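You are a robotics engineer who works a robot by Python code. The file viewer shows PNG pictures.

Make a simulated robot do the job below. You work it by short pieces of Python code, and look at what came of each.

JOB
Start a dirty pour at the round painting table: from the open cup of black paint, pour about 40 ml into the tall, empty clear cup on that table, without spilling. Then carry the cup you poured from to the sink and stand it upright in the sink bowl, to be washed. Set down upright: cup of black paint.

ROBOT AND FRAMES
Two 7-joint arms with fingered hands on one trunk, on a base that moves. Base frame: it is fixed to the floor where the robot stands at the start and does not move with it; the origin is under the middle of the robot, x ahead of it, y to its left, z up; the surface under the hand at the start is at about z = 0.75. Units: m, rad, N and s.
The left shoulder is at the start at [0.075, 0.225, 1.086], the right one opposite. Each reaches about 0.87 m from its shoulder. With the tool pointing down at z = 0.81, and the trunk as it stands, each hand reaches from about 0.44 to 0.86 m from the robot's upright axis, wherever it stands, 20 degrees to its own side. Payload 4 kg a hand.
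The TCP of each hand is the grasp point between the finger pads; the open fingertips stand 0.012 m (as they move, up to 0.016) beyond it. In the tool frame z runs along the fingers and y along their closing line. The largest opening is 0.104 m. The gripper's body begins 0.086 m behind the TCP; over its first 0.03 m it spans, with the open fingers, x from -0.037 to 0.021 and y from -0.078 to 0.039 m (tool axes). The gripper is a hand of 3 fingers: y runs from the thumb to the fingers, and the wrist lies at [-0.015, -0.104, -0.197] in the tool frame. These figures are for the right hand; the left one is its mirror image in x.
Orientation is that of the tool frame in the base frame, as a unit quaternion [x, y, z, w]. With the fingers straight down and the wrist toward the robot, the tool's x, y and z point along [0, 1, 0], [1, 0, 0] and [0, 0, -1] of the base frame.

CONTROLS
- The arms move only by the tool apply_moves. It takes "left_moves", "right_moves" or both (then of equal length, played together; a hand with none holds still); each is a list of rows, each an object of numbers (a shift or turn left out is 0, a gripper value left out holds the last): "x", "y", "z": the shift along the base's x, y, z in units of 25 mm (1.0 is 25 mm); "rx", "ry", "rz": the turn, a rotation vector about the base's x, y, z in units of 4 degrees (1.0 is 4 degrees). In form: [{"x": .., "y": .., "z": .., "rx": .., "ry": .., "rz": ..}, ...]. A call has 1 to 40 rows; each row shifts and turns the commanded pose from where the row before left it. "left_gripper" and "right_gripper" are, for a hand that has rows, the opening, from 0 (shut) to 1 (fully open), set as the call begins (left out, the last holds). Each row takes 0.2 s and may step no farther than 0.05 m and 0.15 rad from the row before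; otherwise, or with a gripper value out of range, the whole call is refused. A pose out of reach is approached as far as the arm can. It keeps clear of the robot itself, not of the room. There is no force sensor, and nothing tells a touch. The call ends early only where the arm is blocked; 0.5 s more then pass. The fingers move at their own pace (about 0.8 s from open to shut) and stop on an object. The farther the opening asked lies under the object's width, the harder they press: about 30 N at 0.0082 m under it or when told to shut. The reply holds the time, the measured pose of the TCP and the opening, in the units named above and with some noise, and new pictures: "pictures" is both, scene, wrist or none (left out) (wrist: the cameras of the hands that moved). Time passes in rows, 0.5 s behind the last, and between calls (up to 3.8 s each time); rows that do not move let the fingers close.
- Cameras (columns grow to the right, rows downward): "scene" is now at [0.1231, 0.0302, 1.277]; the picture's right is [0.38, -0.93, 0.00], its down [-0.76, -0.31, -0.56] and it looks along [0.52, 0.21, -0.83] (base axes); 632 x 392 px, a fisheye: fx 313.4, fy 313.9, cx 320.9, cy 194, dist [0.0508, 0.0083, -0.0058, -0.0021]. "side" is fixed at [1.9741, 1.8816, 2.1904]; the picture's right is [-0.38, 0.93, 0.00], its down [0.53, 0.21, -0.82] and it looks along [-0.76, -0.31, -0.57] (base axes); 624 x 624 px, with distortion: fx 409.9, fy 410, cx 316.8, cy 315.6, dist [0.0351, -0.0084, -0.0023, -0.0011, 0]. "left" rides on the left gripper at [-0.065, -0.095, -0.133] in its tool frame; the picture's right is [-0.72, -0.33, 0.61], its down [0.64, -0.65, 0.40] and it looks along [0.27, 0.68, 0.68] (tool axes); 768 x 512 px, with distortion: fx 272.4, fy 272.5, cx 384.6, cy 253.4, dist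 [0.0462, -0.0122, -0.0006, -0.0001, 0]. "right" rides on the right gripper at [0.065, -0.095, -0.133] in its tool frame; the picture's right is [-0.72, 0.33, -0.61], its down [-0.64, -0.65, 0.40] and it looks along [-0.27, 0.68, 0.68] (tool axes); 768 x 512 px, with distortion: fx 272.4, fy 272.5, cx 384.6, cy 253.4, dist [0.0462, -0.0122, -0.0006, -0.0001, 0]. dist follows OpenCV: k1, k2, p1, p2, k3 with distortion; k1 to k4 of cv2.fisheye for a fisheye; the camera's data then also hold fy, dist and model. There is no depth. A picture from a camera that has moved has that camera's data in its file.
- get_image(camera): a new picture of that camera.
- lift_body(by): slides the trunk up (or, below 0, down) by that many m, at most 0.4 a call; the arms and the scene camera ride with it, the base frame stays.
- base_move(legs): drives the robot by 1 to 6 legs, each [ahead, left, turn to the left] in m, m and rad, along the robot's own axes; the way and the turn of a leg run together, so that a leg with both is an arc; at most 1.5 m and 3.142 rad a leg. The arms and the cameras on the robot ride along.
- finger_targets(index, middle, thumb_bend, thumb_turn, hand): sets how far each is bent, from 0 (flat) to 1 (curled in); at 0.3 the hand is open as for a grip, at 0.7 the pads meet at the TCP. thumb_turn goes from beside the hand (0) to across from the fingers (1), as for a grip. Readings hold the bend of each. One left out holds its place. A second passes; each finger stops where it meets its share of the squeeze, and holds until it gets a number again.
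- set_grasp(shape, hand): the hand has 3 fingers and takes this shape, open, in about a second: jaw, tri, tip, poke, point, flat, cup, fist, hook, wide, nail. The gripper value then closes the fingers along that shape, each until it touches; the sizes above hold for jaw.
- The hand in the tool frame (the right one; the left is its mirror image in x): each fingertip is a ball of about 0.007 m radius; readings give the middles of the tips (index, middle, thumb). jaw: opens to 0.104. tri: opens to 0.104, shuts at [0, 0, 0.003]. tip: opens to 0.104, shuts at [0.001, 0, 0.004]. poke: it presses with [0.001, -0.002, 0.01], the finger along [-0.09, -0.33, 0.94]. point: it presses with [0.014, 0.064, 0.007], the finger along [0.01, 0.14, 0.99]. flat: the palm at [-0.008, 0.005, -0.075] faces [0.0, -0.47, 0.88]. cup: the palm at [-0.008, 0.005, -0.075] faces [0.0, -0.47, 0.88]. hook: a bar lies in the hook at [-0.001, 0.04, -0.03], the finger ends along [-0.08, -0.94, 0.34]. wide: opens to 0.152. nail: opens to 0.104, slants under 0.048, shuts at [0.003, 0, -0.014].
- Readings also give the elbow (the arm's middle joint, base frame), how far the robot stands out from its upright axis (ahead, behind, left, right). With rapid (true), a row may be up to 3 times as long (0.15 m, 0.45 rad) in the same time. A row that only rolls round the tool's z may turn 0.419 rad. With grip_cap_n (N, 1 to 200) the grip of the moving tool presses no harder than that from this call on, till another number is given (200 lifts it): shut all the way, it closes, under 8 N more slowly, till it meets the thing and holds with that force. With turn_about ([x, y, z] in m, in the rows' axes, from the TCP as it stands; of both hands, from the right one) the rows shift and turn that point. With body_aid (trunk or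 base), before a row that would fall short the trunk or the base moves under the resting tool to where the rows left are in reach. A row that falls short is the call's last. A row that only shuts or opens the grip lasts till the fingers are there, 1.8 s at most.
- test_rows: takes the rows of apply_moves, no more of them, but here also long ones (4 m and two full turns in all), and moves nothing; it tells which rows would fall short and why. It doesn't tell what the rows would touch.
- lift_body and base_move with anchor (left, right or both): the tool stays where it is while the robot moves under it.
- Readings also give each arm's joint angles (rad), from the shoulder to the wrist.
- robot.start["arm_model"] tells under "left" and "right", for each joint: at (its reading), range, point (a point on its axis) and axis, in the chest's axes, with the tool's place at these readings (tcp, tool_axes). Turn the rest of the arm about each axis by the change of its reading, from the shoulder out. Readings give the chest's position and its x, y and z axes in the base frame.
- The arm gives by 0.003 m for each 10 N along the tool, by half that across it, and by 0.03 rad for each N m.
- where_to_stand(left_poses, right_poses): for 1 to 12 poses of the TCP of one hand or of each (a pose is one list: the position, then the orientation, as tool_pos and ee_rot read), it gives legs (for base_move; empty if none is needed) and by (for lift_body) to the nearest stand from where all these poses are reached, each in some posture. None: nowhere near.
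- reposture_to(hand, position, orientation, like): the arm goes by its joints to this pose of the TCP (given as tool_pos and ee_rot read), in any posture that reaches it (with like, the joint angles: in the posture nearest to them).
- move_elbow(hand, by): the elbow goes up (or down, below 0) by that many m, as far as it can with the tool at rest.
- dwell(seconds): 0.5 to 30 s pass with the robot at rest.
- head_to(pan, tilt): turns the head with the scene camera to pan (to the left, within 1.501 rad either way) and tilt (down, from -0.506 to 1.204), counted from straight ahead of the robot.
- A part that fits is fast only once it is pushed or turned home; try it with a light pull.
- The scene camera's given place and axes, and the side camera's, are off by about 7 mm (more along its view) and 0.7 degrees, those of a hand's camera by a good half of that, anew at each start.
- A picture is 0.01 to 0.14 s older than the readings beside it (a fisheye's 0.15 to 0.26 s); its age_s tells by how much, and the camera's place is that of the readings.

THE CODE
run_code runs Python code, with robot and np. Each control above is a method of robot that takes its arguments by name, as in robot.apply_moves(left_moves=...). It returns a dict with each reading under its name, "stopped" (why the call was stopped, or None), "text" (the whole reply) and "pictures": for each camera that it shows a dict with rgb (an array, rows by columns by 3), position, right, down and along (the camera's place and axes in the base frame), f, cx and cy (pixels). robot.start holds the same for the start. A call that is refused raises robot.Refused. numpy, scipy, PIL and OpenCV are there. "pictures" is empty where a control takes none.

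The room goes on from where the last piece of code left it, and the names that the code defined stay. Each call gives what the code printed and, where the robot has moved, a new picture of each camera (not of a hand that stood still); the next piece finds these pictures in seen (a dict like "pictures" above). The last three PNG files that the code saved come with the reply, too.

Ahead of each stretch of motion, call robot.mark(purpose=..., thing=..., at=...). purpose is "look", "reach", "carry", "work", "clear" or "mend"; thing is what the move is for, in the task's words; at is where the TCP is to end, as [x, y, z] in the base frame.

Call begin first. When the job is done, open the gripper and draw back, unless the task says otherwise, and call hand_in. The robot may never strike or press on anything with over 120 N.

Request:
begin()

```text
The code runs in /workdir/runs/start0.
t: 0.0
left_tool_pos: [0.4571, 0.4067, 1.0358]
left_ee_rot: [0.707, 0.707, -0.001, 0.0]
left_finger_gap: 0.1035
left_shape: jaw
left_bend: [0.3, 0.3, 0.3, 0.97]
left_fingertips: [[-0.0051, 0.0571, 0.0023], [0.0113, 0.0594, 0.0037], [-0.0003, -0.0584, 0.0017]]
left_joint angles: [0.241, 1.29, 0.459, 2.101, 1.328, -1.738, 0.45]
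left_elbow: [0.1406, 0.5336, 1.0212]
right_tool_pos: [0.5182, -0.1235, 1.0905]
right_ee_rot: [0.707, 0.707, 0.0, -0.001]
right_finger_gap: 0.1038
right_shape: jaw
right_bend: [0.3, 0.3, 0.3, 0.97]
right_fingertips: [[0.0061, 0.0576, 0.0036], [-0.0111, 0.0593, 0.004], [-0.0002, -0.0592, 0.0022]]
right_joint angles: [1.395, 1.028, -0.665, 2.063, -1.878, 1.847, -1.962]
right_elbow: [0.3415, -0.4151, 1.1414]
trunk travel left (down, up): [-0.5, 0.44]
robot x, y, heading: [0.0029, 0.0015, 0.003]
stands out: [0.593, 0.305, 0.608, 0.49]
chest position: [0.0017, 0.0005, 1.0838]
chest axes: [[1.0, 0.0, -0.0022], [0.0, 1.0, -0.001], [0.0022, 0.001, 1.0]]
head pan, tilt: [0.389, 0.97]
at 0 s; pictures: scene, right, left, side
```

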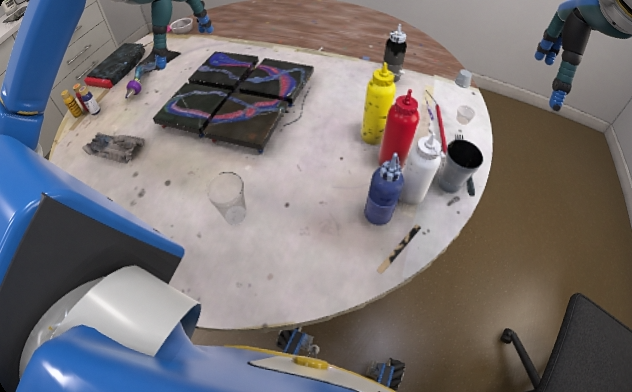

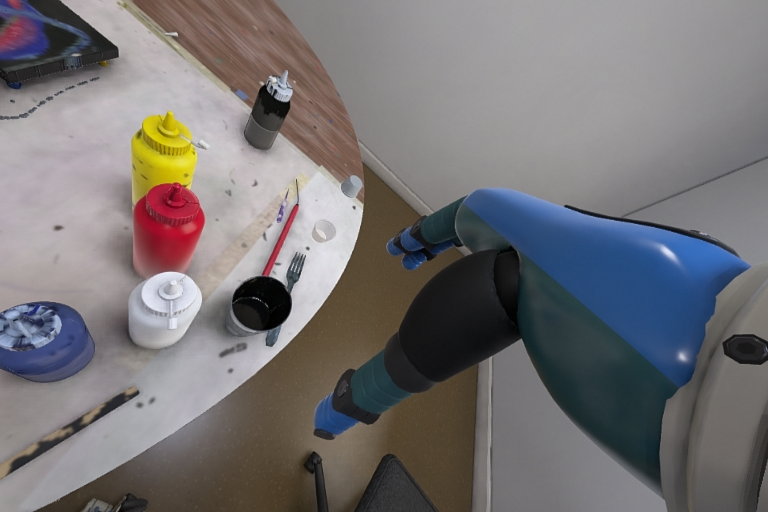

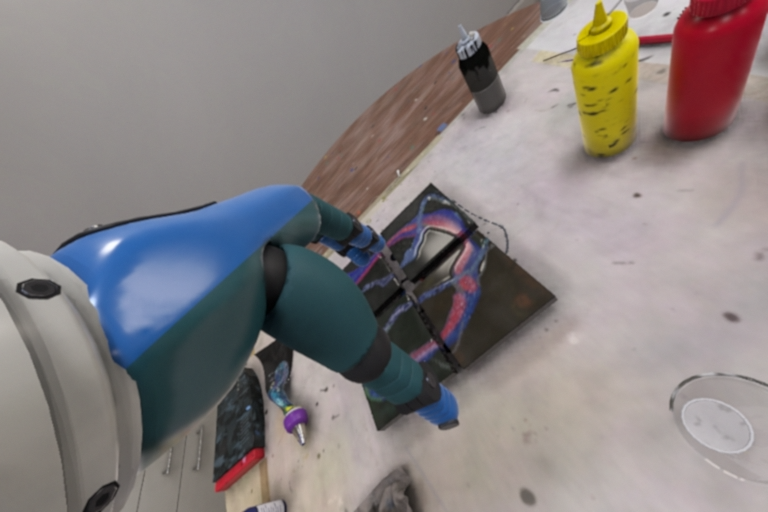

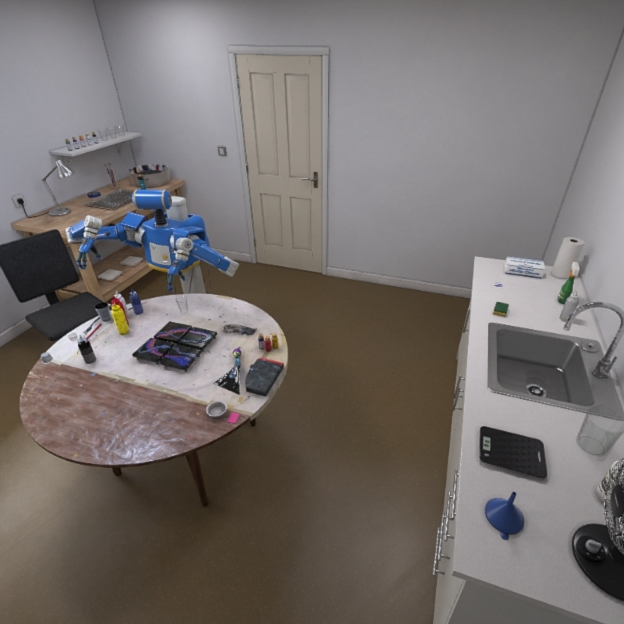

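```python
import cv2, json
from PIL import Image
from scipy.spatial.transform import Rotation as Rot
S=robot.start
print(S.keys())
for k,p in S['pictures'].items():
    print(k,{a:(b if a!='rgb' else b.shape) for a,b in p.items()})
print(S['arm_model'])
def save(p,name,box=None,sc=2):
    im=Image.fromarray(np.asarray(p['rgb']).astype(np.uint8))
    if box: im=im.crop(box)
    im=im.resize((int(im.width*sc),int(im.height*sc)),Image.BICUBIC); im.save(name)
P0=S['pictures']
save(P0['scene'],'a.png',(340,20,520,260),5)
save(P0['right'],'b.png',(110,160,380,380),4)
save(P0['scene'],'c.png',(180,150,280,250),8)
```

```text
dict_keys(['stopped', 'text', 't', 'left_tool_pos', 'left_ee_rot', 'left_finger_gap', 'left_shape', 'left_bend', 'left_fingertips', 'left_joint angles', 'left_elbow', 'right_tool_pos', 'right_ee_rot', 'right_finger_gap', 'right_shape', 'right_bend', 'right_fingertips', 'right_joint angles', 'right_elbow', 'trunk travel left (down, up)', 'robot x, y, heading', 'stands out', 'chest position', 'chest axes', 'head pan, tilt', 'pictures', 'arm_model'])
scene {'position': array([0.1231, 0.0302, 1.277 ]), 'right': array([ 3.80e-01, -9.25e-01,  1.00e-04]), 'down': array([-0.7645, -0.3141, -0.5629]), 'along': array([ 0.5207,  0.2138, -0.8265]), 'f': 313.4, 'cx': 320.9, 'cy': 194.0, 'fy': 313.9, 'dist': array([ 0.0508,  0.0083, -0.0058, -0.0021]), 'model': 'fisheye', 'age_s': 0.195, 'rgb': (392, 632, 3)}
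right {'position': array([ 0.4244, -0.0587,  1.2241]), 'right': array([ 0.3264, -0.7196,  0.6129]), 'down': array([-0.6543, -0.6399, -0.4028]), 'along': array([ 0.6821, -0.2696, -0.6797]), 'f': 272.4, 'cx': 384.6, 'cy': 253.4, 'fy': 272.5, 'dist': array([ 0.0462, -0.0122, -0.0006, -0.0001,  0.    ]), 'model': 'radial', 'age_s': 0.042, 'rgb': (512, 768, 3)}
left {'position': array([0.3616, 0.3432, 1.1691]), 'right': array([-0.3277, -0.7203, -0.6114]), 'down': array([-0.6527,  0.6405, -0.4048]), 'along': array([ 0.6831,  0.2664, -0.68  ]), 'f': 272.4, 'cx': 384.6, 'cy': 253.4, 'fy': 272.5, 'dist': array([ 0.0462, -0.0122, -0.0006, -0.0001,  0.    ]), 'model': 'radial', 'age_s': 0.026, 'rgb': (512, 768, 3)}
side {'position': array([1.9741, 1.8816, 2.1904]), 'right': array([-0.3777,  0.9259,  0.    ]), 'down': array([ 0.5264,  0.2147, -0.8227]), 'along': array([-0.7617, -0.3107, -0.5685]), 'f': 409.9, 'cx': 316.8, 'cy': 315.6, 'fy': 410.0, 'dist': array([ 0.0351, -0.0084, -0.0023, -0.0011,  0.    ]), 'model': 'radial', 'age_s': 0.039, 'rgb': (624, 624, 3)}
{'left': {'at': [0.2412, 1.2898, 0.45955, 2.10085, 1.32889, -1.73817, 0.45047], 'range': [[-1.15192, 2.96706], [-0.40143, 2.56563], [-2.56563, 2.56563], [0.03491, 2.51327], [-2.86234, 2.86234], [-2.00713, 2.00713], [-3.00197, 3.00197]], 'point': [[0.0676, 0.1539, 0.0012], [0.0726, 0.2237, 0.0018], [0.0852, 0.3155, -0.0232], [0.1381, 0.5316, -0.063], [0.2155, 0.5133, 0.0082], [0.3475, 0.4198, 0.1537], [0.3807, 0.4198, 0.1099]], 'axis': [[0.0006, -0.955, -0.2965], [0.9705, -0.0708, 0.2303], [-0.1317, -0.9563, 0.2609], [0.6113, -0.2856, -0.7381], [-0.6067, 0.4297, -0.6688], [-0.347, -0.9001, -0.2636], [-0.6041, -0.0005, 0.7969]], 'slides': [False, False, False, False, False, False, False], 'tcp': [0.4525, 0.4048, -0.0433], 'tool_axes':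 [[0.0, 1.0, 0.0006], [1.0, 0.0, 0.0029], [0.0029, 0.0006, -1.0]]}, 'right': {'at': [1.39487, 1.028, -0.6641, 2.0635, -1.8785, 1.84586, -1.96262], 'range': [[-1.15192, 2.96706], [-0.40143, 2.56563], [-2.56563, 2.56563], [0.03491, 2.51327], [-2.86234, 2.86234], [-2.00713, 2.00713], [-3.00197, 3.00197]], 'point': [[0.0676, -0.1561, 0.0009], [0.088, -0.2211, 0.0171], [0.1585, -0.2858, 0.0241], [0.3393, -0.4174, 0.0566], [0.3796, -0.3351, 0.1111], [0.4076, -0.1416, 0.2068], [0.4408, -0.1416, 0.163]], 'axis': [[-0.0006, -0.9556, 0.2946], [-0.1729, -0.29, -0.9413], [0.7349, -0.6743, 0.0727], [-0.4098, -0.356, 0.8398], [0.1285, 0.889, 0.4396], [-0.7365, 0.3824, -0.5579], [0.6042, 0.0011, -0.7968]], 'slides': [False, False, False, False, False, False, False], 'tcp': [0.5126, -0.1262, 0.0099], 'tool_axes': [[-0.0002, 1.0, 0.0012], [1.0, 0.0002, 0.003], [0.003, 0.0012, -1.0]]}}
at 0 s; pictures: a.png, b.png, c.png
```

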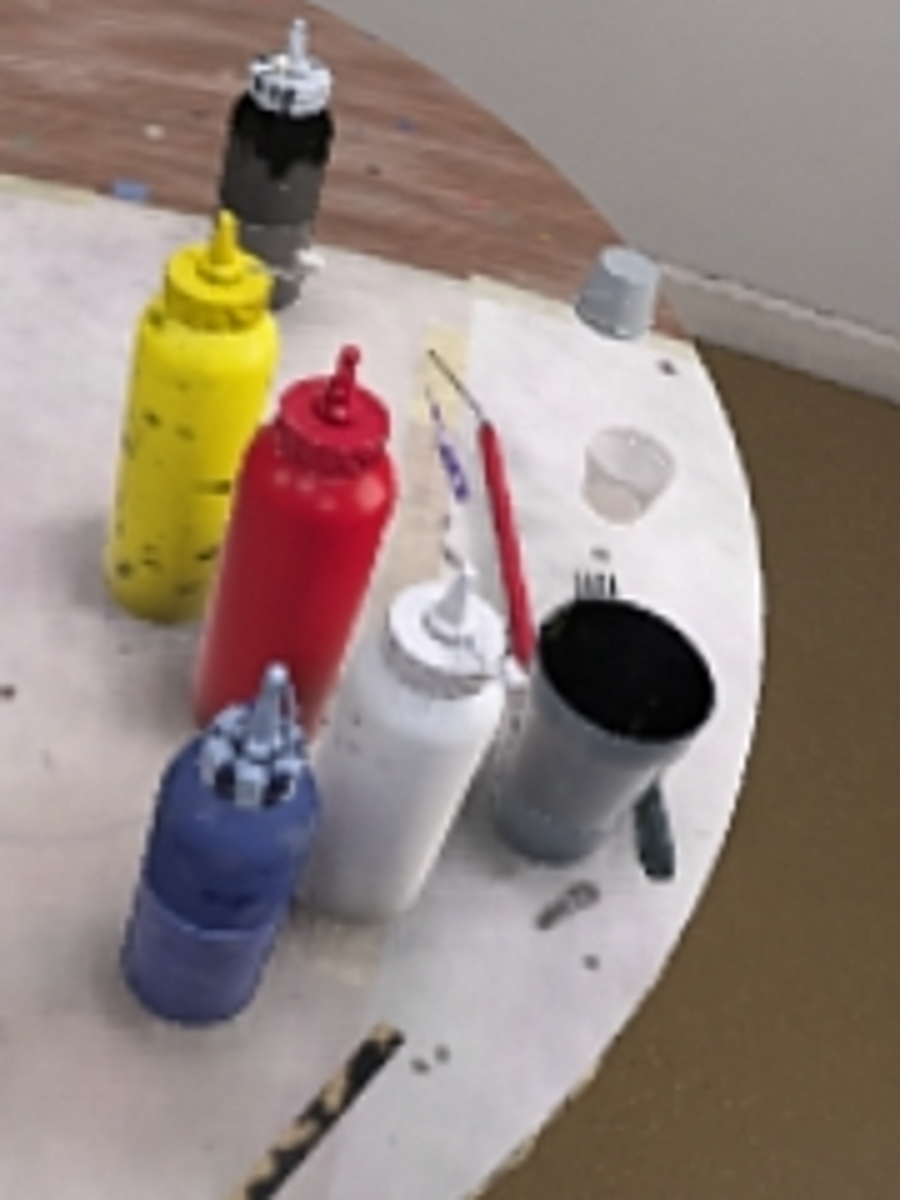

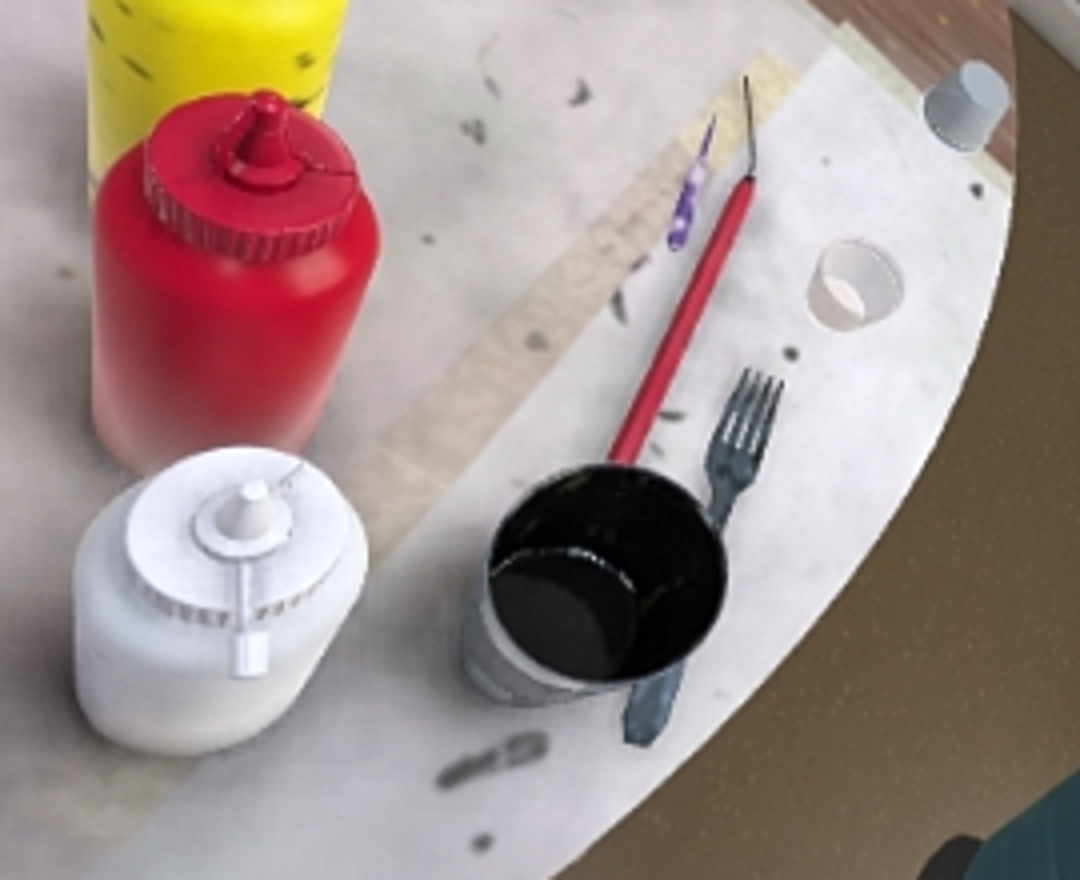

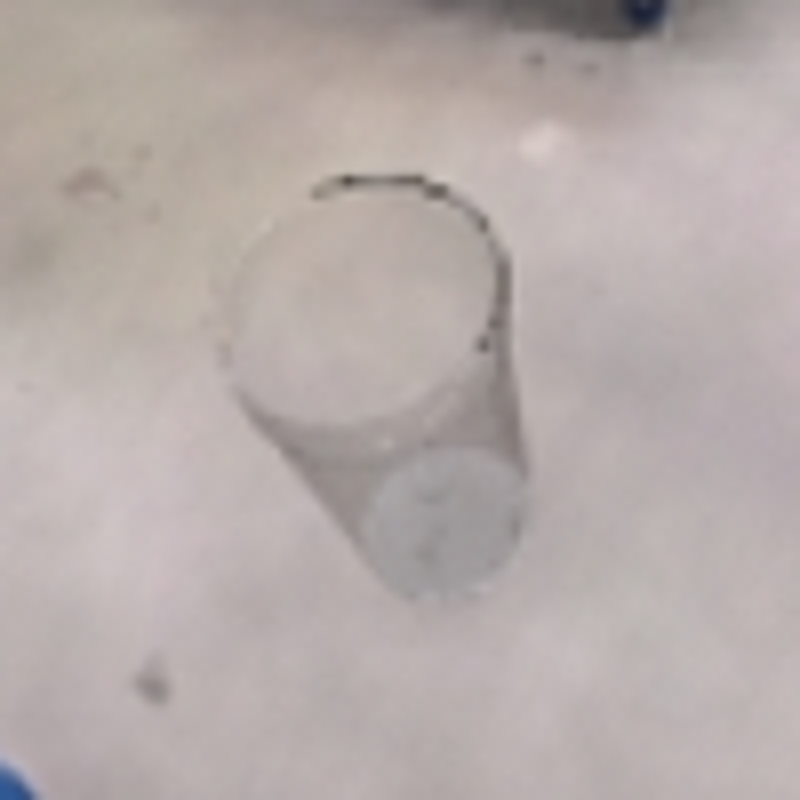

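```python
def axes(p): return np.array([p['right'],p['down'],p['along']],float)
def Kmat(p): return np.array([[p['f'],0,p['cx']],[0,p.get('fy',p['f']),p['cy']],[0,0,1.]])
def ray(p,uv):
    pts=np.array(uv,float).reshape(-1,1,2)
    if p.get('model')=='fisheye':
        n=cv2.fisheye.undistortPoints(pts,Kmat(p),np.array(p['dist'],float))
    else:
        n=cv2.undistortPointsIter(pts,Kmat(p),np.array(p['dist'],float),None,None,(3,100,1e-9))
    n=n.reshape(-1,2); d=np.c_[n,np.ones(len(n))]@axes(p)
    d/=np.linalg.norm(d,axis=1)[:,None]
    return d if np.ndim(uv)>1 else d[0]
def proj(p,X):
    X=np.array(X,float); Xc=(X.reshape(-1,3)-p['position'])@axes(p).T
    if p.get('model')=='fisheye':
        r=np.hypot(Xc[:,0],Xc[:,1]); th=np.arctan2(r,Xc[:,2]); k=p['dist']
        td=th*(1+k[0]*th**2+k[1]*th**4+k[2]*th**6+k[3]*th**8)
        u=np.c_[p['f']*td*Xc[:,0]/r+p['cx'],p['fy']*td*Xc[:,1]/r+p['cy']]
    else:
        u=cv2.projectPoints(Xc.reshape(-1,1,3),np.zeros(3),np.zeros(3),Kmat(p),np.array(p['dist'],float))[0].reshape(-1,2)
    return u if X.ndim>1 else u[0]
def onz(p,uv,z):
    d=ray(p,uv); o=np.array(p['position'])
    t=(z-o[2])/d[...,2]
    return o+d*(t[...,None] if np.ndim(t) else t)
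def tri(obs):
    A=np.zeros((3,3));b=np.zeros(3);L=[]
    for p,uv in obs:
        d=ray(p,uv);M=np.eye(3)-np.outer(d,d);A+=M;b+=M@p['position'];L.append((M,p['position']))
    X=np.linalg.solve(A,b)
    return X,[round(float(np.linalg.norm(M@(X-o))),4) for M,o in L]
np.set_printoptions(precision=4,suppress=True,linewidth=160)
sc,rt,lf,sd=P0['scene'],P0['right'],P0['left'],P0['side']
def a(x,y): return (340+x/5-.4,20+y/5-.4)
def b(x,y): return (110+x/4-.375,160+y/4-.375)
def c(x,y): return (180+x/8-.44,150+y/8-.44)
print('black rim c',tri([(sc,a(627,670)),(rt,b(607,573))]))
print('white tip',tri([(sc,a(466,568)),(rt,b(255,490))]))
print('red tip',tri([(sc,a(349,352)),(rt,b(267,100))]))
print('spot',tri([(sc,a(592,962)),(rt,b(482,843))]))
print('spot',tri([(sc,a(600,554)),(rt,b(791,353))]))
print('spot',tri([(sc,a(667,367)),(rt,b(977,190))]))
print('fork end',tri([(sc,a(660,877)),(rt,b(638,743))]))
print('stick end',tri([(sc,a(395,1033)),(rt,(136,391))]))
print('clear base',tri([(sc,c(447,525)),(lf,(717,425))]))
save(lf,'a.png',(640,340,768,512),6)
save(sd,'b.png',(0,180,300,440),4)
save(sd,'c.png',(420,220,624,480),4)
```

```text
black rim c (array([ 0.5716, -0.0798,  0.8633]), [0.0009, 0.0009])
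white tip (array([ 0.5149, -0.0051,  0.9348]), [0.0025, 0.0025])
red tip (array([0.5802, 0.0528, 0.9565]), [0.002, 0.002])
spot (array([ 0.5121, -0.1112,  0.7617]), [0.0016, 0.0016])
spot (array([ 0.7537, -0.0859,  0.7641]), [0.0021, 0.0021])
spot (array([ 0.9324, -0.1107,  0.768 ]), [0.002, 0.002])
fork end (array([ 0.5657, -0.1351,  0.7628]), [0.0019, 0.0019])
stick end (array([ 0.4491, -0.0396,  0.762 ]), [0.002, 0.002])
clear base (array([0.3378, 0.2967, 0.7643]), [0.0003, 0.0003])
at 0 s; pictures: a.png, b.png, c.png
```

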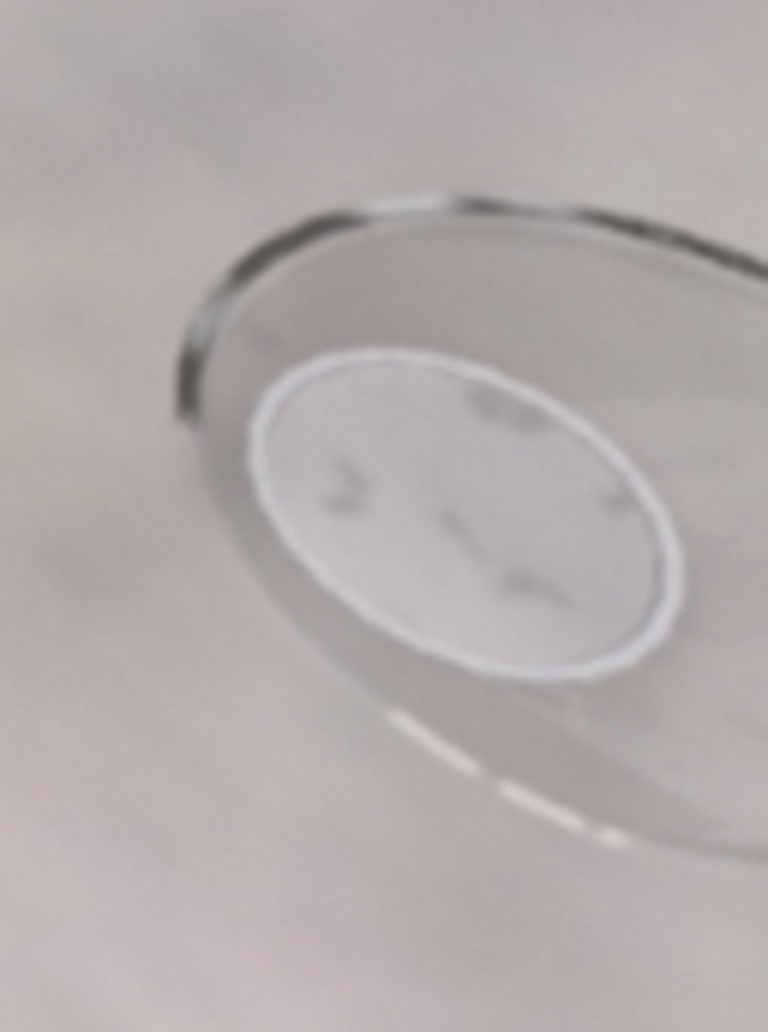

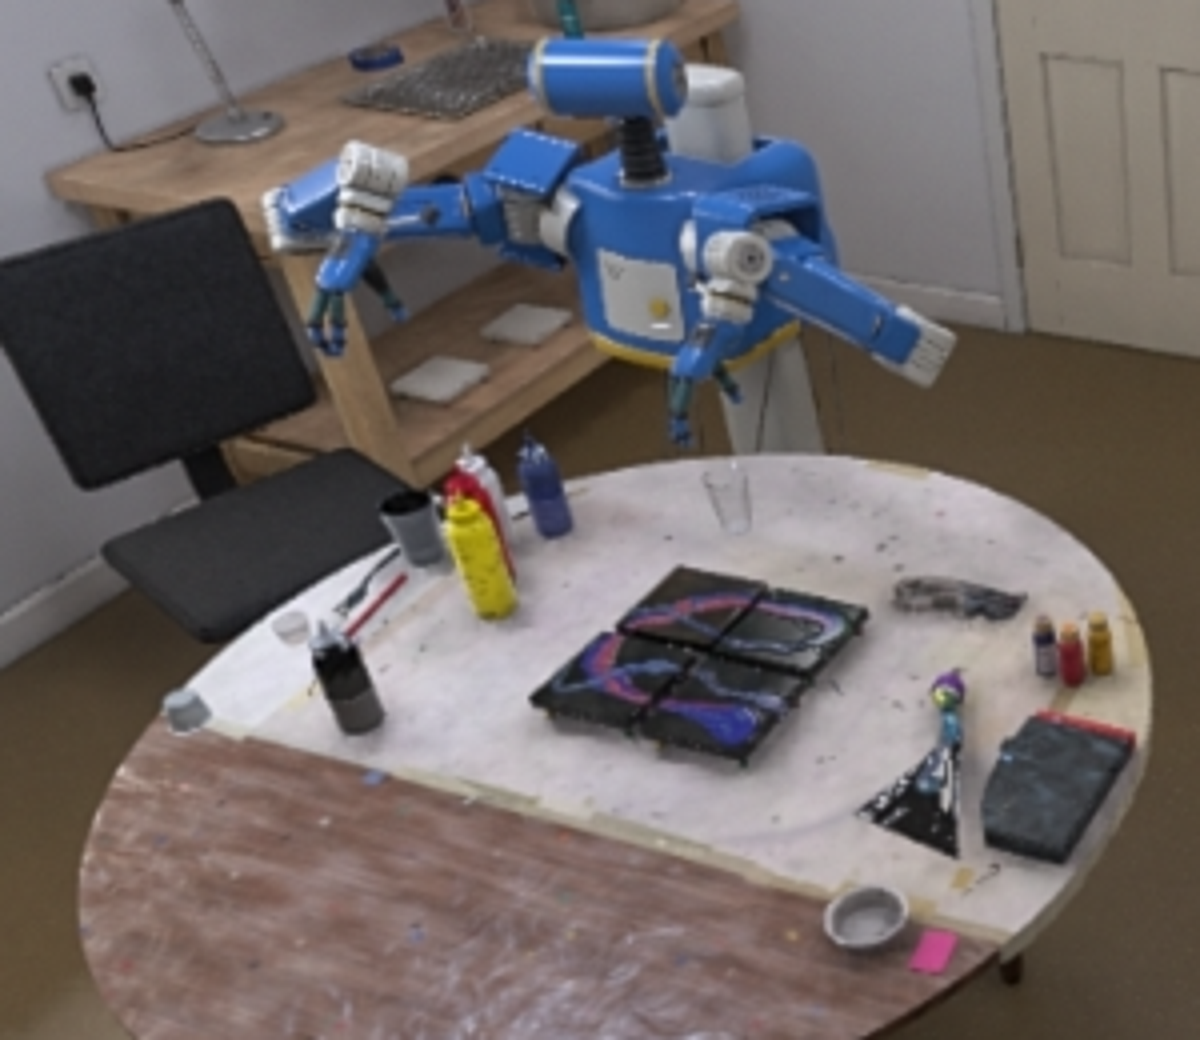

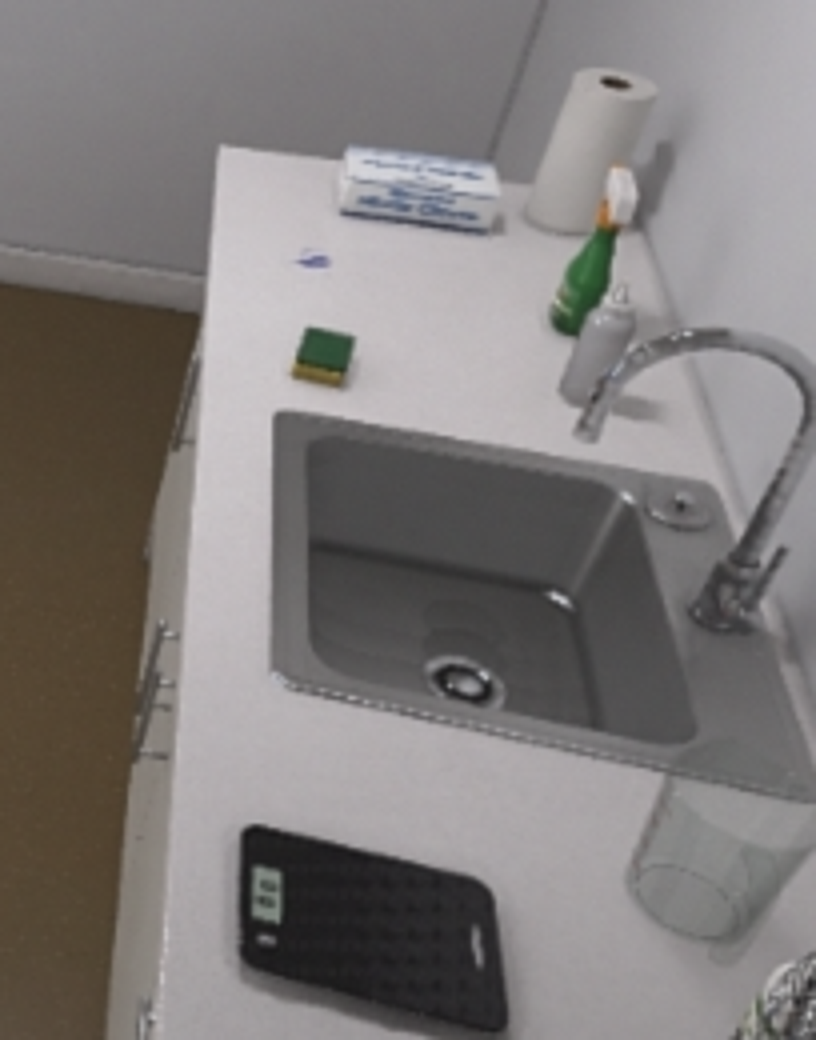

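```python
from scipy.optimize import least_squares
def circ(c,r,n=180,R=np.eye(3)):
    t=np.linspace(0,2*np.pi,n,endpoint=False)
    return np.array(c)+np.c_[r*np.cos(t),r*np.sin(t),0*t]@R.T
def fitcirc(obs,x0,fixz=None):
    def res(x):
        z=x[2] if fixz is None else fixz
        out=[]
        for p,pts in obs:
            Q=onz(p,np.array(pts,float),z)
            out+=list(np.hypot(Q[:,0]-x[0],Q[:,1]-x[1])-x[3])
        if fixz is not None: out.append(x[2]-fixz)
        return np.array(out)
    r=least_squares(res,x0); return r.x,np.std(r.fun)
rim_r=[b(*q) for q in [(487,575),(500,525),(540,483),(605,463),(670,477),(712,520),(728,580),(712,635),(670,673),(610,685),(550,670),(505,630)]]
rim_s=[a(*q) for q in [(536,645),(552,610),(600,597),(660,612),(702,650),(717,695),(700,732),(655,744),(600,730),(555,690)]]
print('rim',fitcirc([(rt,rim_r),(sc,rim_s)],[.57,-.08,.86,.04]))
print('rim r',fitcirc([(rt,rim_r)],[.57,-.08,.86,.04],.863), 'rim s',fitcirc([(sc,rim_s)],[.57,-.08,.86,.04],.863))
base_r=[b(*q) for q in [(461,650),(470,680),(495,700),(530,708),(560,704)]]
base_s=[a(*q) for q in [(495,815),(505,842),(535,860),(570,862),(598,845)]]
for z in (.75,.76): print('base',z,fitcirc([(rt,base_r)],[.57,-.08,.86,.03],z),fitcirc([(sc,base_s)],[.57,-.08,.86,.03],z))
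liq=[b(*q) for q in [(492,572),(520,554),(560,549),(600,560),(628,585),(638,620),(632,655),(615,678)]]
for z in (.78,.79,.8,.81,.82,.83): print('liq',z,fitcirc([(rt,liq)],[.57,-.08,.86,.03],z))
def l(x,y): return (640+x/6-.42,340+y/6-.42)
crim_l=[l(*q) for q in [(186,400),(200,325),(260,255),(350,215),(450,203),(600,218),(760,268),(215,500),(290,625),(400,718),(500,790),(620,840),(750,857)]]
crim_s=[c(*q) for q in [(320,190),(380,178),(440,190),(485,225),(503,280),(488,345),(420,405),(340,430),(270,418),(228,365),(230,290),(265,228)]]
print('clear rim',fitcirc([(lf,crim_l),(sc,crim_s)],[.33,.3,.86,.04]))
cb_l=[l(*q) for q in [(250,450),(290,375),(380,348),(500,375),(620,455),(685,570),(650,650),(540,683),(400,640),(290,545)]]
cb_s=[c(*q) for q in [(365,530),(395,470),(460,447),(515,470),(528,510),(500,575),(440,602),(385,582)]]
print('clear base',fitcirc([(lf,cb_l),(sc,cb_s)],[.33,.3,.76,.03]))
# bottles
for n,uv in dict(white=(466,568),red=(349,352),blue=(277,668),yellow=(226,215)).items():
    print(n,onz(sc,a(*uv),.93))
print('blue',tri([(sc,a(277,668)),(sd,(530/4,180+433/4))]))
print('yellow',tri([(sc,a(226,215)),(rt,(170,112))]))
print('white body',fitcirc([(rt,[b(*q) for q in [(76,690),(110,735),(180,755),(245,738),(280,705)]])],[.5,0,.76,.03],.765))
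print('white body',fitcirc([(rt,[b(*q) for q in [(76,590),(95,525),(135,485),(345,500),(368,555),(355,600)]])],[.5,0,.76,.03],.88))
# table edge
E=onz(sc,np.array([(200,328),(260,329),(330,318),(400,290),(450,245),(485,185),(493,130),(50,150),(80,95)],float),.76);print(E)
print(fitcirc([(sc,[(200,328),(260,329),(330,318),(400,290),(450,245),(485,185),(493,130),(50,150)])],[.8,.4,.76,.6],.76))
```

```text
rim (array([ 0.5752, -0.0813,  0.8616,  0.0369]), np.float64(0.0011462384939617588))
rim r (array([ 0.5741, -0.0825,  0.863 ,  0.0364]), np.float64(0.000427006459317727)) rim s (array([ 0.5741, -0.0795,  0.863 ,  0.0371]), np.float64(0.0004293925382042326))
base 0.75 (array([ 0.5815, -0.0835,  0.75  ,  0.0269]), np.float64(0.00021426245092762069)) (array([ 0.5883, -0.0819,  0.75  ,  0.0251]), np.float64(0.0007615492181077173))
base 0.76 (array([ 0.5782, -0.083 ,  0.76  ,  0.0263]), np.float64(0.00020974309948929796)) (array([ 0.5794, -0.0798,  0.76  ,  0.0246]), np.float64(0.0007470985688045368))
liq 0.78 (array([ 0.5784, -0.0833,  0.78  ,  0.0298]), np.float64(0.0002026429077523329))
liq 0.79 (array([ 0.5749, -0.0827,  0.79  ,  0.0292]), np.float64(0.00019807990600155192))
liq 0.8 (array([ 0.5714, -0.0822,  0.8   ,  0.0285]), np.float64(0.00019351690425079942))
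liq 0.81 (array([ 0.568 , -0.0816,  0.81  ,  0.0278]), np.float64(0.0001889539024999876))
liq 0.82 (array([ 0.5645, -0.0811,  0.82  ,  0.0271]), np.float64(0.00018439090075177147))
liq 0.83 (array([ 0.561 , -0.0805,  0.83  ,  0.0265]), np.float64(0.000179827898998417))
clear rim (array([0.3393, 0.2966, 0.8552, 0.0317]), np.float64(0.0008740547418743349))
clear base (array([0.3384, 0.2971, 0.7644, 0.0208]), np.float64(0.000567207294449072))
white [ 0.5219 -0.0033  0.93  ]
red [0.6203 0.0565 0.93  ]
blue [0.4526 0.0451 0.93  ]
yellow [0.6925 0.1224 0.93  ]
blue (array([0.437 , 0.0559, 0.9316]), [0.0152, 0.0152])
yellow (array([0.6391, 0.1122, 0.9603]), [0.0026, 0.0026])
white body (array([ 0.5133, -0.0068,  0.765 ,  0.027 ]), np.float64(0.0005255326033823319))
white body (array([ 0.5139, -0.0074,  0.88  ,  0.0279]), np.float64(0.00015806035432559972))
[[ 0.1225  0.2479  0.76  ]
 [ 0.1664  0.1548  0.76  ]
 [ 0.2286  0.0575  0.76  ]
 [ 0.3164 -0.0371  0.76  ]
 [ 0.4338 -0.1062  0.76  ]
 [ 0.609  -0.1626  0.76  ]
 [ 0.8067 -0.1754  0.76  ]
 [ 0.2917  0.9546  0.76  ]
 [ 0.5136  1.0762  0.76  ]]
(array([0.732 , 0.4732, 0.76  , 0.6518]), np.float64(0.002820414117716246))
at 0 s; pictures: none, as the robot has not moved
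```

```python
def k(x,y): return (420+x/4-.375,220+y/4-.375)
for z in (.88,.9,.92):
    print(z)
    for n,uv in dict(ctr_far=k(220,146),ctr_near=(453,573),sinkFL=k(274,410),sinkNL=k(272,683),sinkFR=k(715,480),bowlFL=k(308,432),bowlNL=k(310,668),bowlFR=k(630,482),bowlNR=k(700,750),tap=k(722,615)).items():
        print('  ',n,onz(sd,uv,z))
for z in (.7,.72,.75): print('drain',z,onz(sd,k(465,683),z),'corner',onz(sd,k(565,600),z))
for n,uv in dict(leg1=(205,504),leg2=(118,474),leg3=(253,424),wall1=(327,275),wall2=(470,298),cab=(434,620),bench=(108,300)).items(): print(n,onz(sd,uv,0))
print('wheels',onz(sc,(295,335),.1),onz(sc,(390,365),.1))
print('chair',onz(sc,(507,338),0.03),onz(sc,(578,293),.47),onz(sd,(26,317),.47),onz(sd,(110,305),.47))
Et=onz(sd,np.array([(287,350),(280,385),(250,420),(200,450),(120,467),(50,452),(20,405),(200,294),(250,303),(275,322)],float),.76);print(Et)
save(sd,'a.png',(400,380,624,624),4)
save(sc,'b.png',(180,280,460,392),4)
```

```text
0.88
   ctr_far [-0.8851  1.9199  0.88  ]
   ctr_near [1.2962 2.0361 0.88  ]
   sinkFL [-0.0761  2.0575  0.88  ]
   sinkNL [0.4731 2.0868 0.88  ]
   sinkFR [-0.1224  2.5835  0.88  ]
   bowlFL [-0.0395  2.1024  0.88  ]
   bowlNL [0.4324 2.1244 0.88  ]
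   bowlFR [-0.0776  2.4844  0.88  ]
   bowlNR [0.4066 2.5046 0.88  ]
   tap [0.1617 2.5555 0.88  ]
0.9
   ctr_far [-0.8415  1.9193  0.9   ]
   ctr_near [1.3065 2.0338 0.9   ]
   sinkFL [-0.0448  2.0548  0.9   ]
   sinkNL [0.496  2.0837 0.9   ]
   sinkFR [-0.0904  2.5728  0.9   ]
   bowlFL [-0.0088  2.099   0.9   ]
   bowlNL [0.4559 2.1207 0.9   ]
   bowlFR [-0.0463  2.4752  0.9   ]
   bowlNR [0.4305 2.4951 0.9   ]
   tap [0.1894 2.5453 0.9   ]
0.92
   ctr_far [-0.7979  1.9187  0.92  ]
   ctr_near [1.3169 2.0314 0.92  ]
   sinkFL [-0.0135  2.0521  0.92  ]
   sinkNL [0.5189 2.0806 0.92  ]
   sinkFR [-0.0584  2.5621  0.92  ]
   bowlFL [0.022  2.0957 0.92  ]
   bowlNL [0.4795 2.117  0.92  ]
   bowlFR [-0.015  2.466  0.92 ]
   bowlNR [0.4545 2.4856 0.92  ]
   tap [0.217 2.535 0.92 ]
drain 0.7 [0.1753 2.3372 0.7   ] corner [-0.0426  2.4628  0.7   ]
drain 0.72 [0.1995 2.331  0.72  ] corner [-0.0155  2.455   0.72  ]
drain 0.75 [0.2357 2.3219 0.75  ] corner [0.0251 2.4433 0.75  ]
leg1 [1.0016 0.8075 0.    ]
leg2 [1.034  0.2152 0.    ]
leg3 [0.4014 0.7728 0.    ]
wall1 [-1.7274  0.4925  0.    ]
wall2 [-1.8217  1.9841  0.    ]
cab [1.0723 2.0841 0.    ]
bench [-0.4313 -1.3167  0.    ]
wheels [0.2546 0.1861 0.1   ] [ 0.2763 -0.1737  0.1   ]
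chair [ 0.5317 -0.6433  0.03  ] [ 0.591  -0.6507  0.47  ] [ 0.4828 -0.9911  0.47  ] [ 0.1334 -0.5631  0.47  ]
[[0.4258 1.074  0.76  ]
 [0.6831 1.1593 0.76  ]
 [0.9321 1.1338 0.76  ]
 [1.149  1.0224 0.76  ]
 [1.3331 0.7772 0.76  ]
 [1.3826 0.4615 0.76  ]
 [1.246  0.1118 0.76  ]
 [0.1175 0.29   0.76  ]
 [0.0881 0.6497 0.76  ]
 [0.2149 0.8932 0.76  ]]
at 0 s; pictures: a.png, b.png
```

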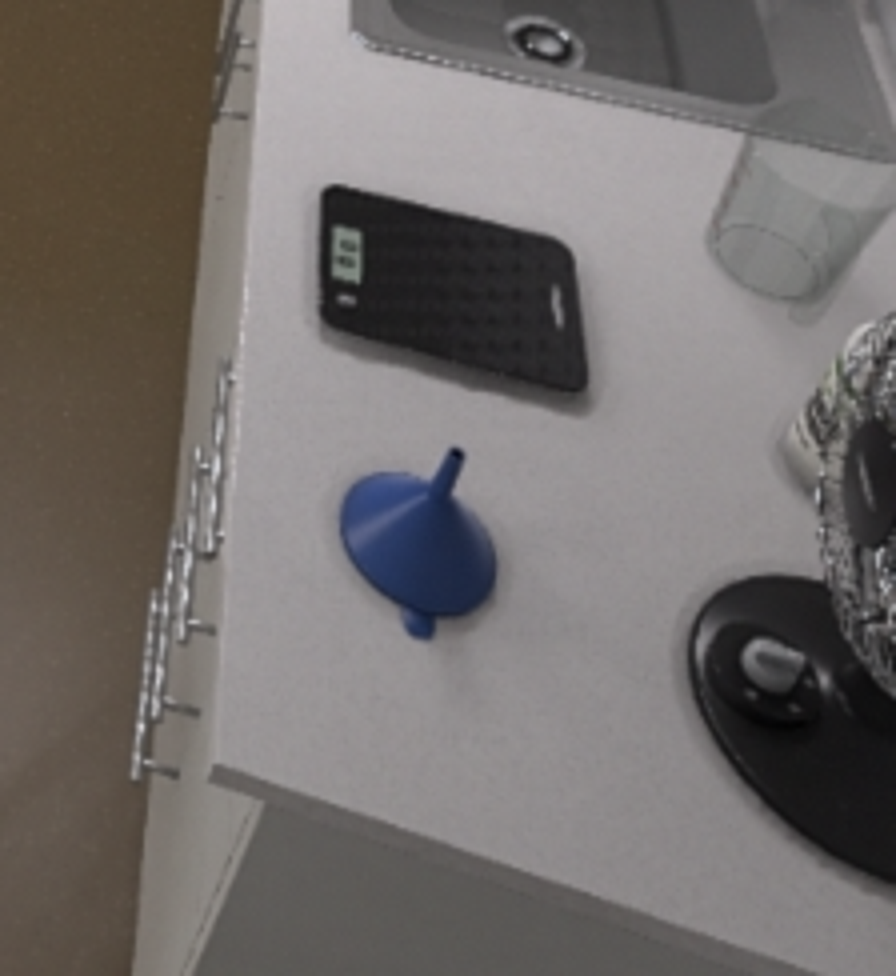

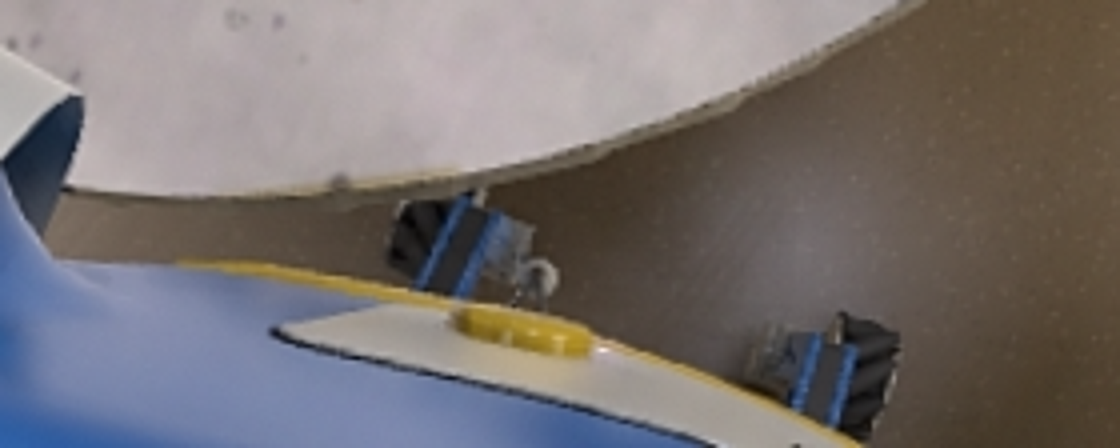

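```python
AM=S['arm_model']
def rotm(ax,t):
    K=np.array([[0,-ax[2],ax[1]],[ax[2],0,-ax[0]],[-ax[1],ax[0],0]]); return np.eye(3)+np.sin(t)*K+(1-np.cos(t))*K@K
MD={}
for h in ('left','right'):
    m=AM[h]; ax=np.array(m['axis']); ax/=np.linalg.norm(ax,axis=1)[:,None]
    MD[h]=dict(at=np.array(m['at']),ax=ax,pt=np.array(m['point']),tcp=np.array(m['tcp']),R=Rot.from_matrix(np.array(m['tool_axes']).T).as_matrix(),rng=np.array(m['range']))
def fk(q,h='right',full=False):
    m=MD[h];R=np.eye(3);t=np.zeros(3);pts=[];axs=[]
    for i in range(7):
        pts.append(R@m['pt'][i]+t);axs.append(R@m['ax'][i])
        Ri=rotm(m['ax'][i],q[i]-m['at'][i]); ti=m['pt'][i]-Ri@m['pt'][i]
        t=R@ti+t;R=R@Ri
    p=R@m['tcp']+t;Rt=R@m['R']
    return (p,Rt,np.array(pts),np.array(axs)) if full else (p,Rt)
def ik(p,R,q0,h='right',it=60,w=0.1):
    m=MD[h];q=np.array(q0,float);lo,hi=m['rng'][:,0]+.03,m['rng'][:,1]-.03;mid=(lo+hi)/2;half=(hi-lo)/2
    for k_ in range(it):
        pc,Rc,pts,axs=fk(q,h,True)
        e=np.r_[p-pc,.3*Rot.from_matrix(R@Rc.T).as_rotvec()]
        J=np.r_[np.cross(axs,pc-pts).T,.3*axs.T]
        Ji=J.T@np.linalg.inv(J@J.T+1e-4*np.eye(6))
        u=(q-mid)/half
        dq=Ji@e+(np.eye(7)-np.linalg.pinv(J)@J)@(-w*u**5)*(k_<it-6)
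        n=np.abs(dq).max()
        if n>.3:dq*=.3/n
        q=np.clip(q+dq,lo,hi)
    pc,Rc=fk(q,h)
    return q,np.linalg.norm(p-pc)+.3*np.linalg.norm(Rot.from_matrix(R@Rc.T).as_rotvec())
def margin(q,h='right'):
    r=MD[h]['rng'];return np.minimum(q-r[:,0],r[:,1]-q).min()
def Rz(d): return rotm([0,0,1.],np.radians(d))
def graspR(az,pitch):
    a_,p_=np.radians(az),np.radians(pitch)
    z=np.array([np.cos(a_)*np.cos(p_),np.sin(a_)*np.cos(p_),-np.sin(p_)])
    y=np.array([np.sin(a_),-np.cos(a_),0]); return np.c_[np.cross(y,z),y,z]
def tiltR(az,th):
    a_=np.radians(az); return rotm([-np.sin(a_),np.cos(a_),0],np.radians(th))
chest0=np.array([0.0017,0.0005,1.0838])
q0=MD['right']['at']
CB=np.array([0.576,-0.082,0.76]); CC=np.array([0.339,0.297,0.855])
for az in (60,75,90,105):
  for pit in (35,45,55,65):
    R=graspR(az,pit);p=CB+[0,0,.066]
    q,e=ik(p-chest0,R,q0,it=120)
    print(az,pit,q.round(2),round(e,4),round(margin(q),2),'elbow',(fk(q,full=True)[2][3]+chest0).round(2))
```

```text
60 35 [ 0.19  0.46 -0.39  2.12 -2.83  1.02 -1.57] 0.0705 0.03 elbow [ 0.16 -0.35  0.8 ]
60 45 [ 0.74  0.98 -1.01  2.14 -2.83  1.1  -0.9 ] 0.0315 0.03 elbow [ 0.27 -0.45  0.97]
60 55 [ 1.12  1.03 -1.36  2.12 -2.71  1.17 -0.79] 0.0 0.15 elbow [ 0.32 -0.44  1.05]
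60 65 [ 1.39  0.98 -1.58  2.07 -2.51  1.22 -0.79] 0.0 0.35 elbow [ 0.35 -0.4   1.11]
75 35 [ 0.27  0.67 -0.42  2.03 -2.56  0.82 -1.77] 0.0 0.3 elbow [ 0.18 -0.41  0.84]
75 45 [ 0.48  0.85 -0.64  2.06 -2.61  0.92 -1.55] 0.0 0.25 elbow [ 0.23 -0.44  0.9 ]
75 55 [ 0.79  1.   -0.96  2.07 -2.59  1.   -1.35] 0.0 0.27 elbow [ 0.28 -0.45  0.98]
75 65 [ 1.11  1.04 -1.28  2.06 -2.5   1.07 -1.24] 0.0 0.36 elbow [ 0.32 -0.44  1.05]
90 35 [ 0.62  1.05 -0.87  1.89 -2.06  0.39 -1.9 ] 0.0 0.62 elbow [ 0.24 -0.47  0.97]
90 45 [ 0.67  1.04 -0.86  1.94 -2.2   0.6  -1.82] 0.0 0.58 elbow [ 0.25 -0.47  0.97]
90 55 [ 0.81  1.06 -0.97  1.97 -2.29  0.76 -1.74] 0.0 0.54 elbow [ 0.28 -0.46  1.  ]
90 65 [ 1.01  1.06 -1.14  1.99 -2.33  0.88 -1.66] 0.0 0.52 elbow [ 0.31 -0.45  1.04]
105 35 [ 0.52  0.83 -0.56  1.69 -1.51  0.75 -2.71] 0.0 0.29 elbow [ 0.24 -0.44  0.91]
105 45 [ 0.77  1.04 -0.92  1.77 -1.57  0.56 -2.52] 0.0 0.48 elbow [ 0.27 -0.46  0.99]
105 55 [ 1.03  1.12 -1.21  1.84 -1.78  0.51 -2.25] 0.0 0.68 elbow [ 0.3  -0.46  1.05]
105 65 [ 1.13  1.11 -1.29  1.89 -1.99  0.64 -2.08] 0.0 0.63 elbow [ 0.31 -0.45  1.07]
at 0 s; pictures: none, as the robot has not moved
```

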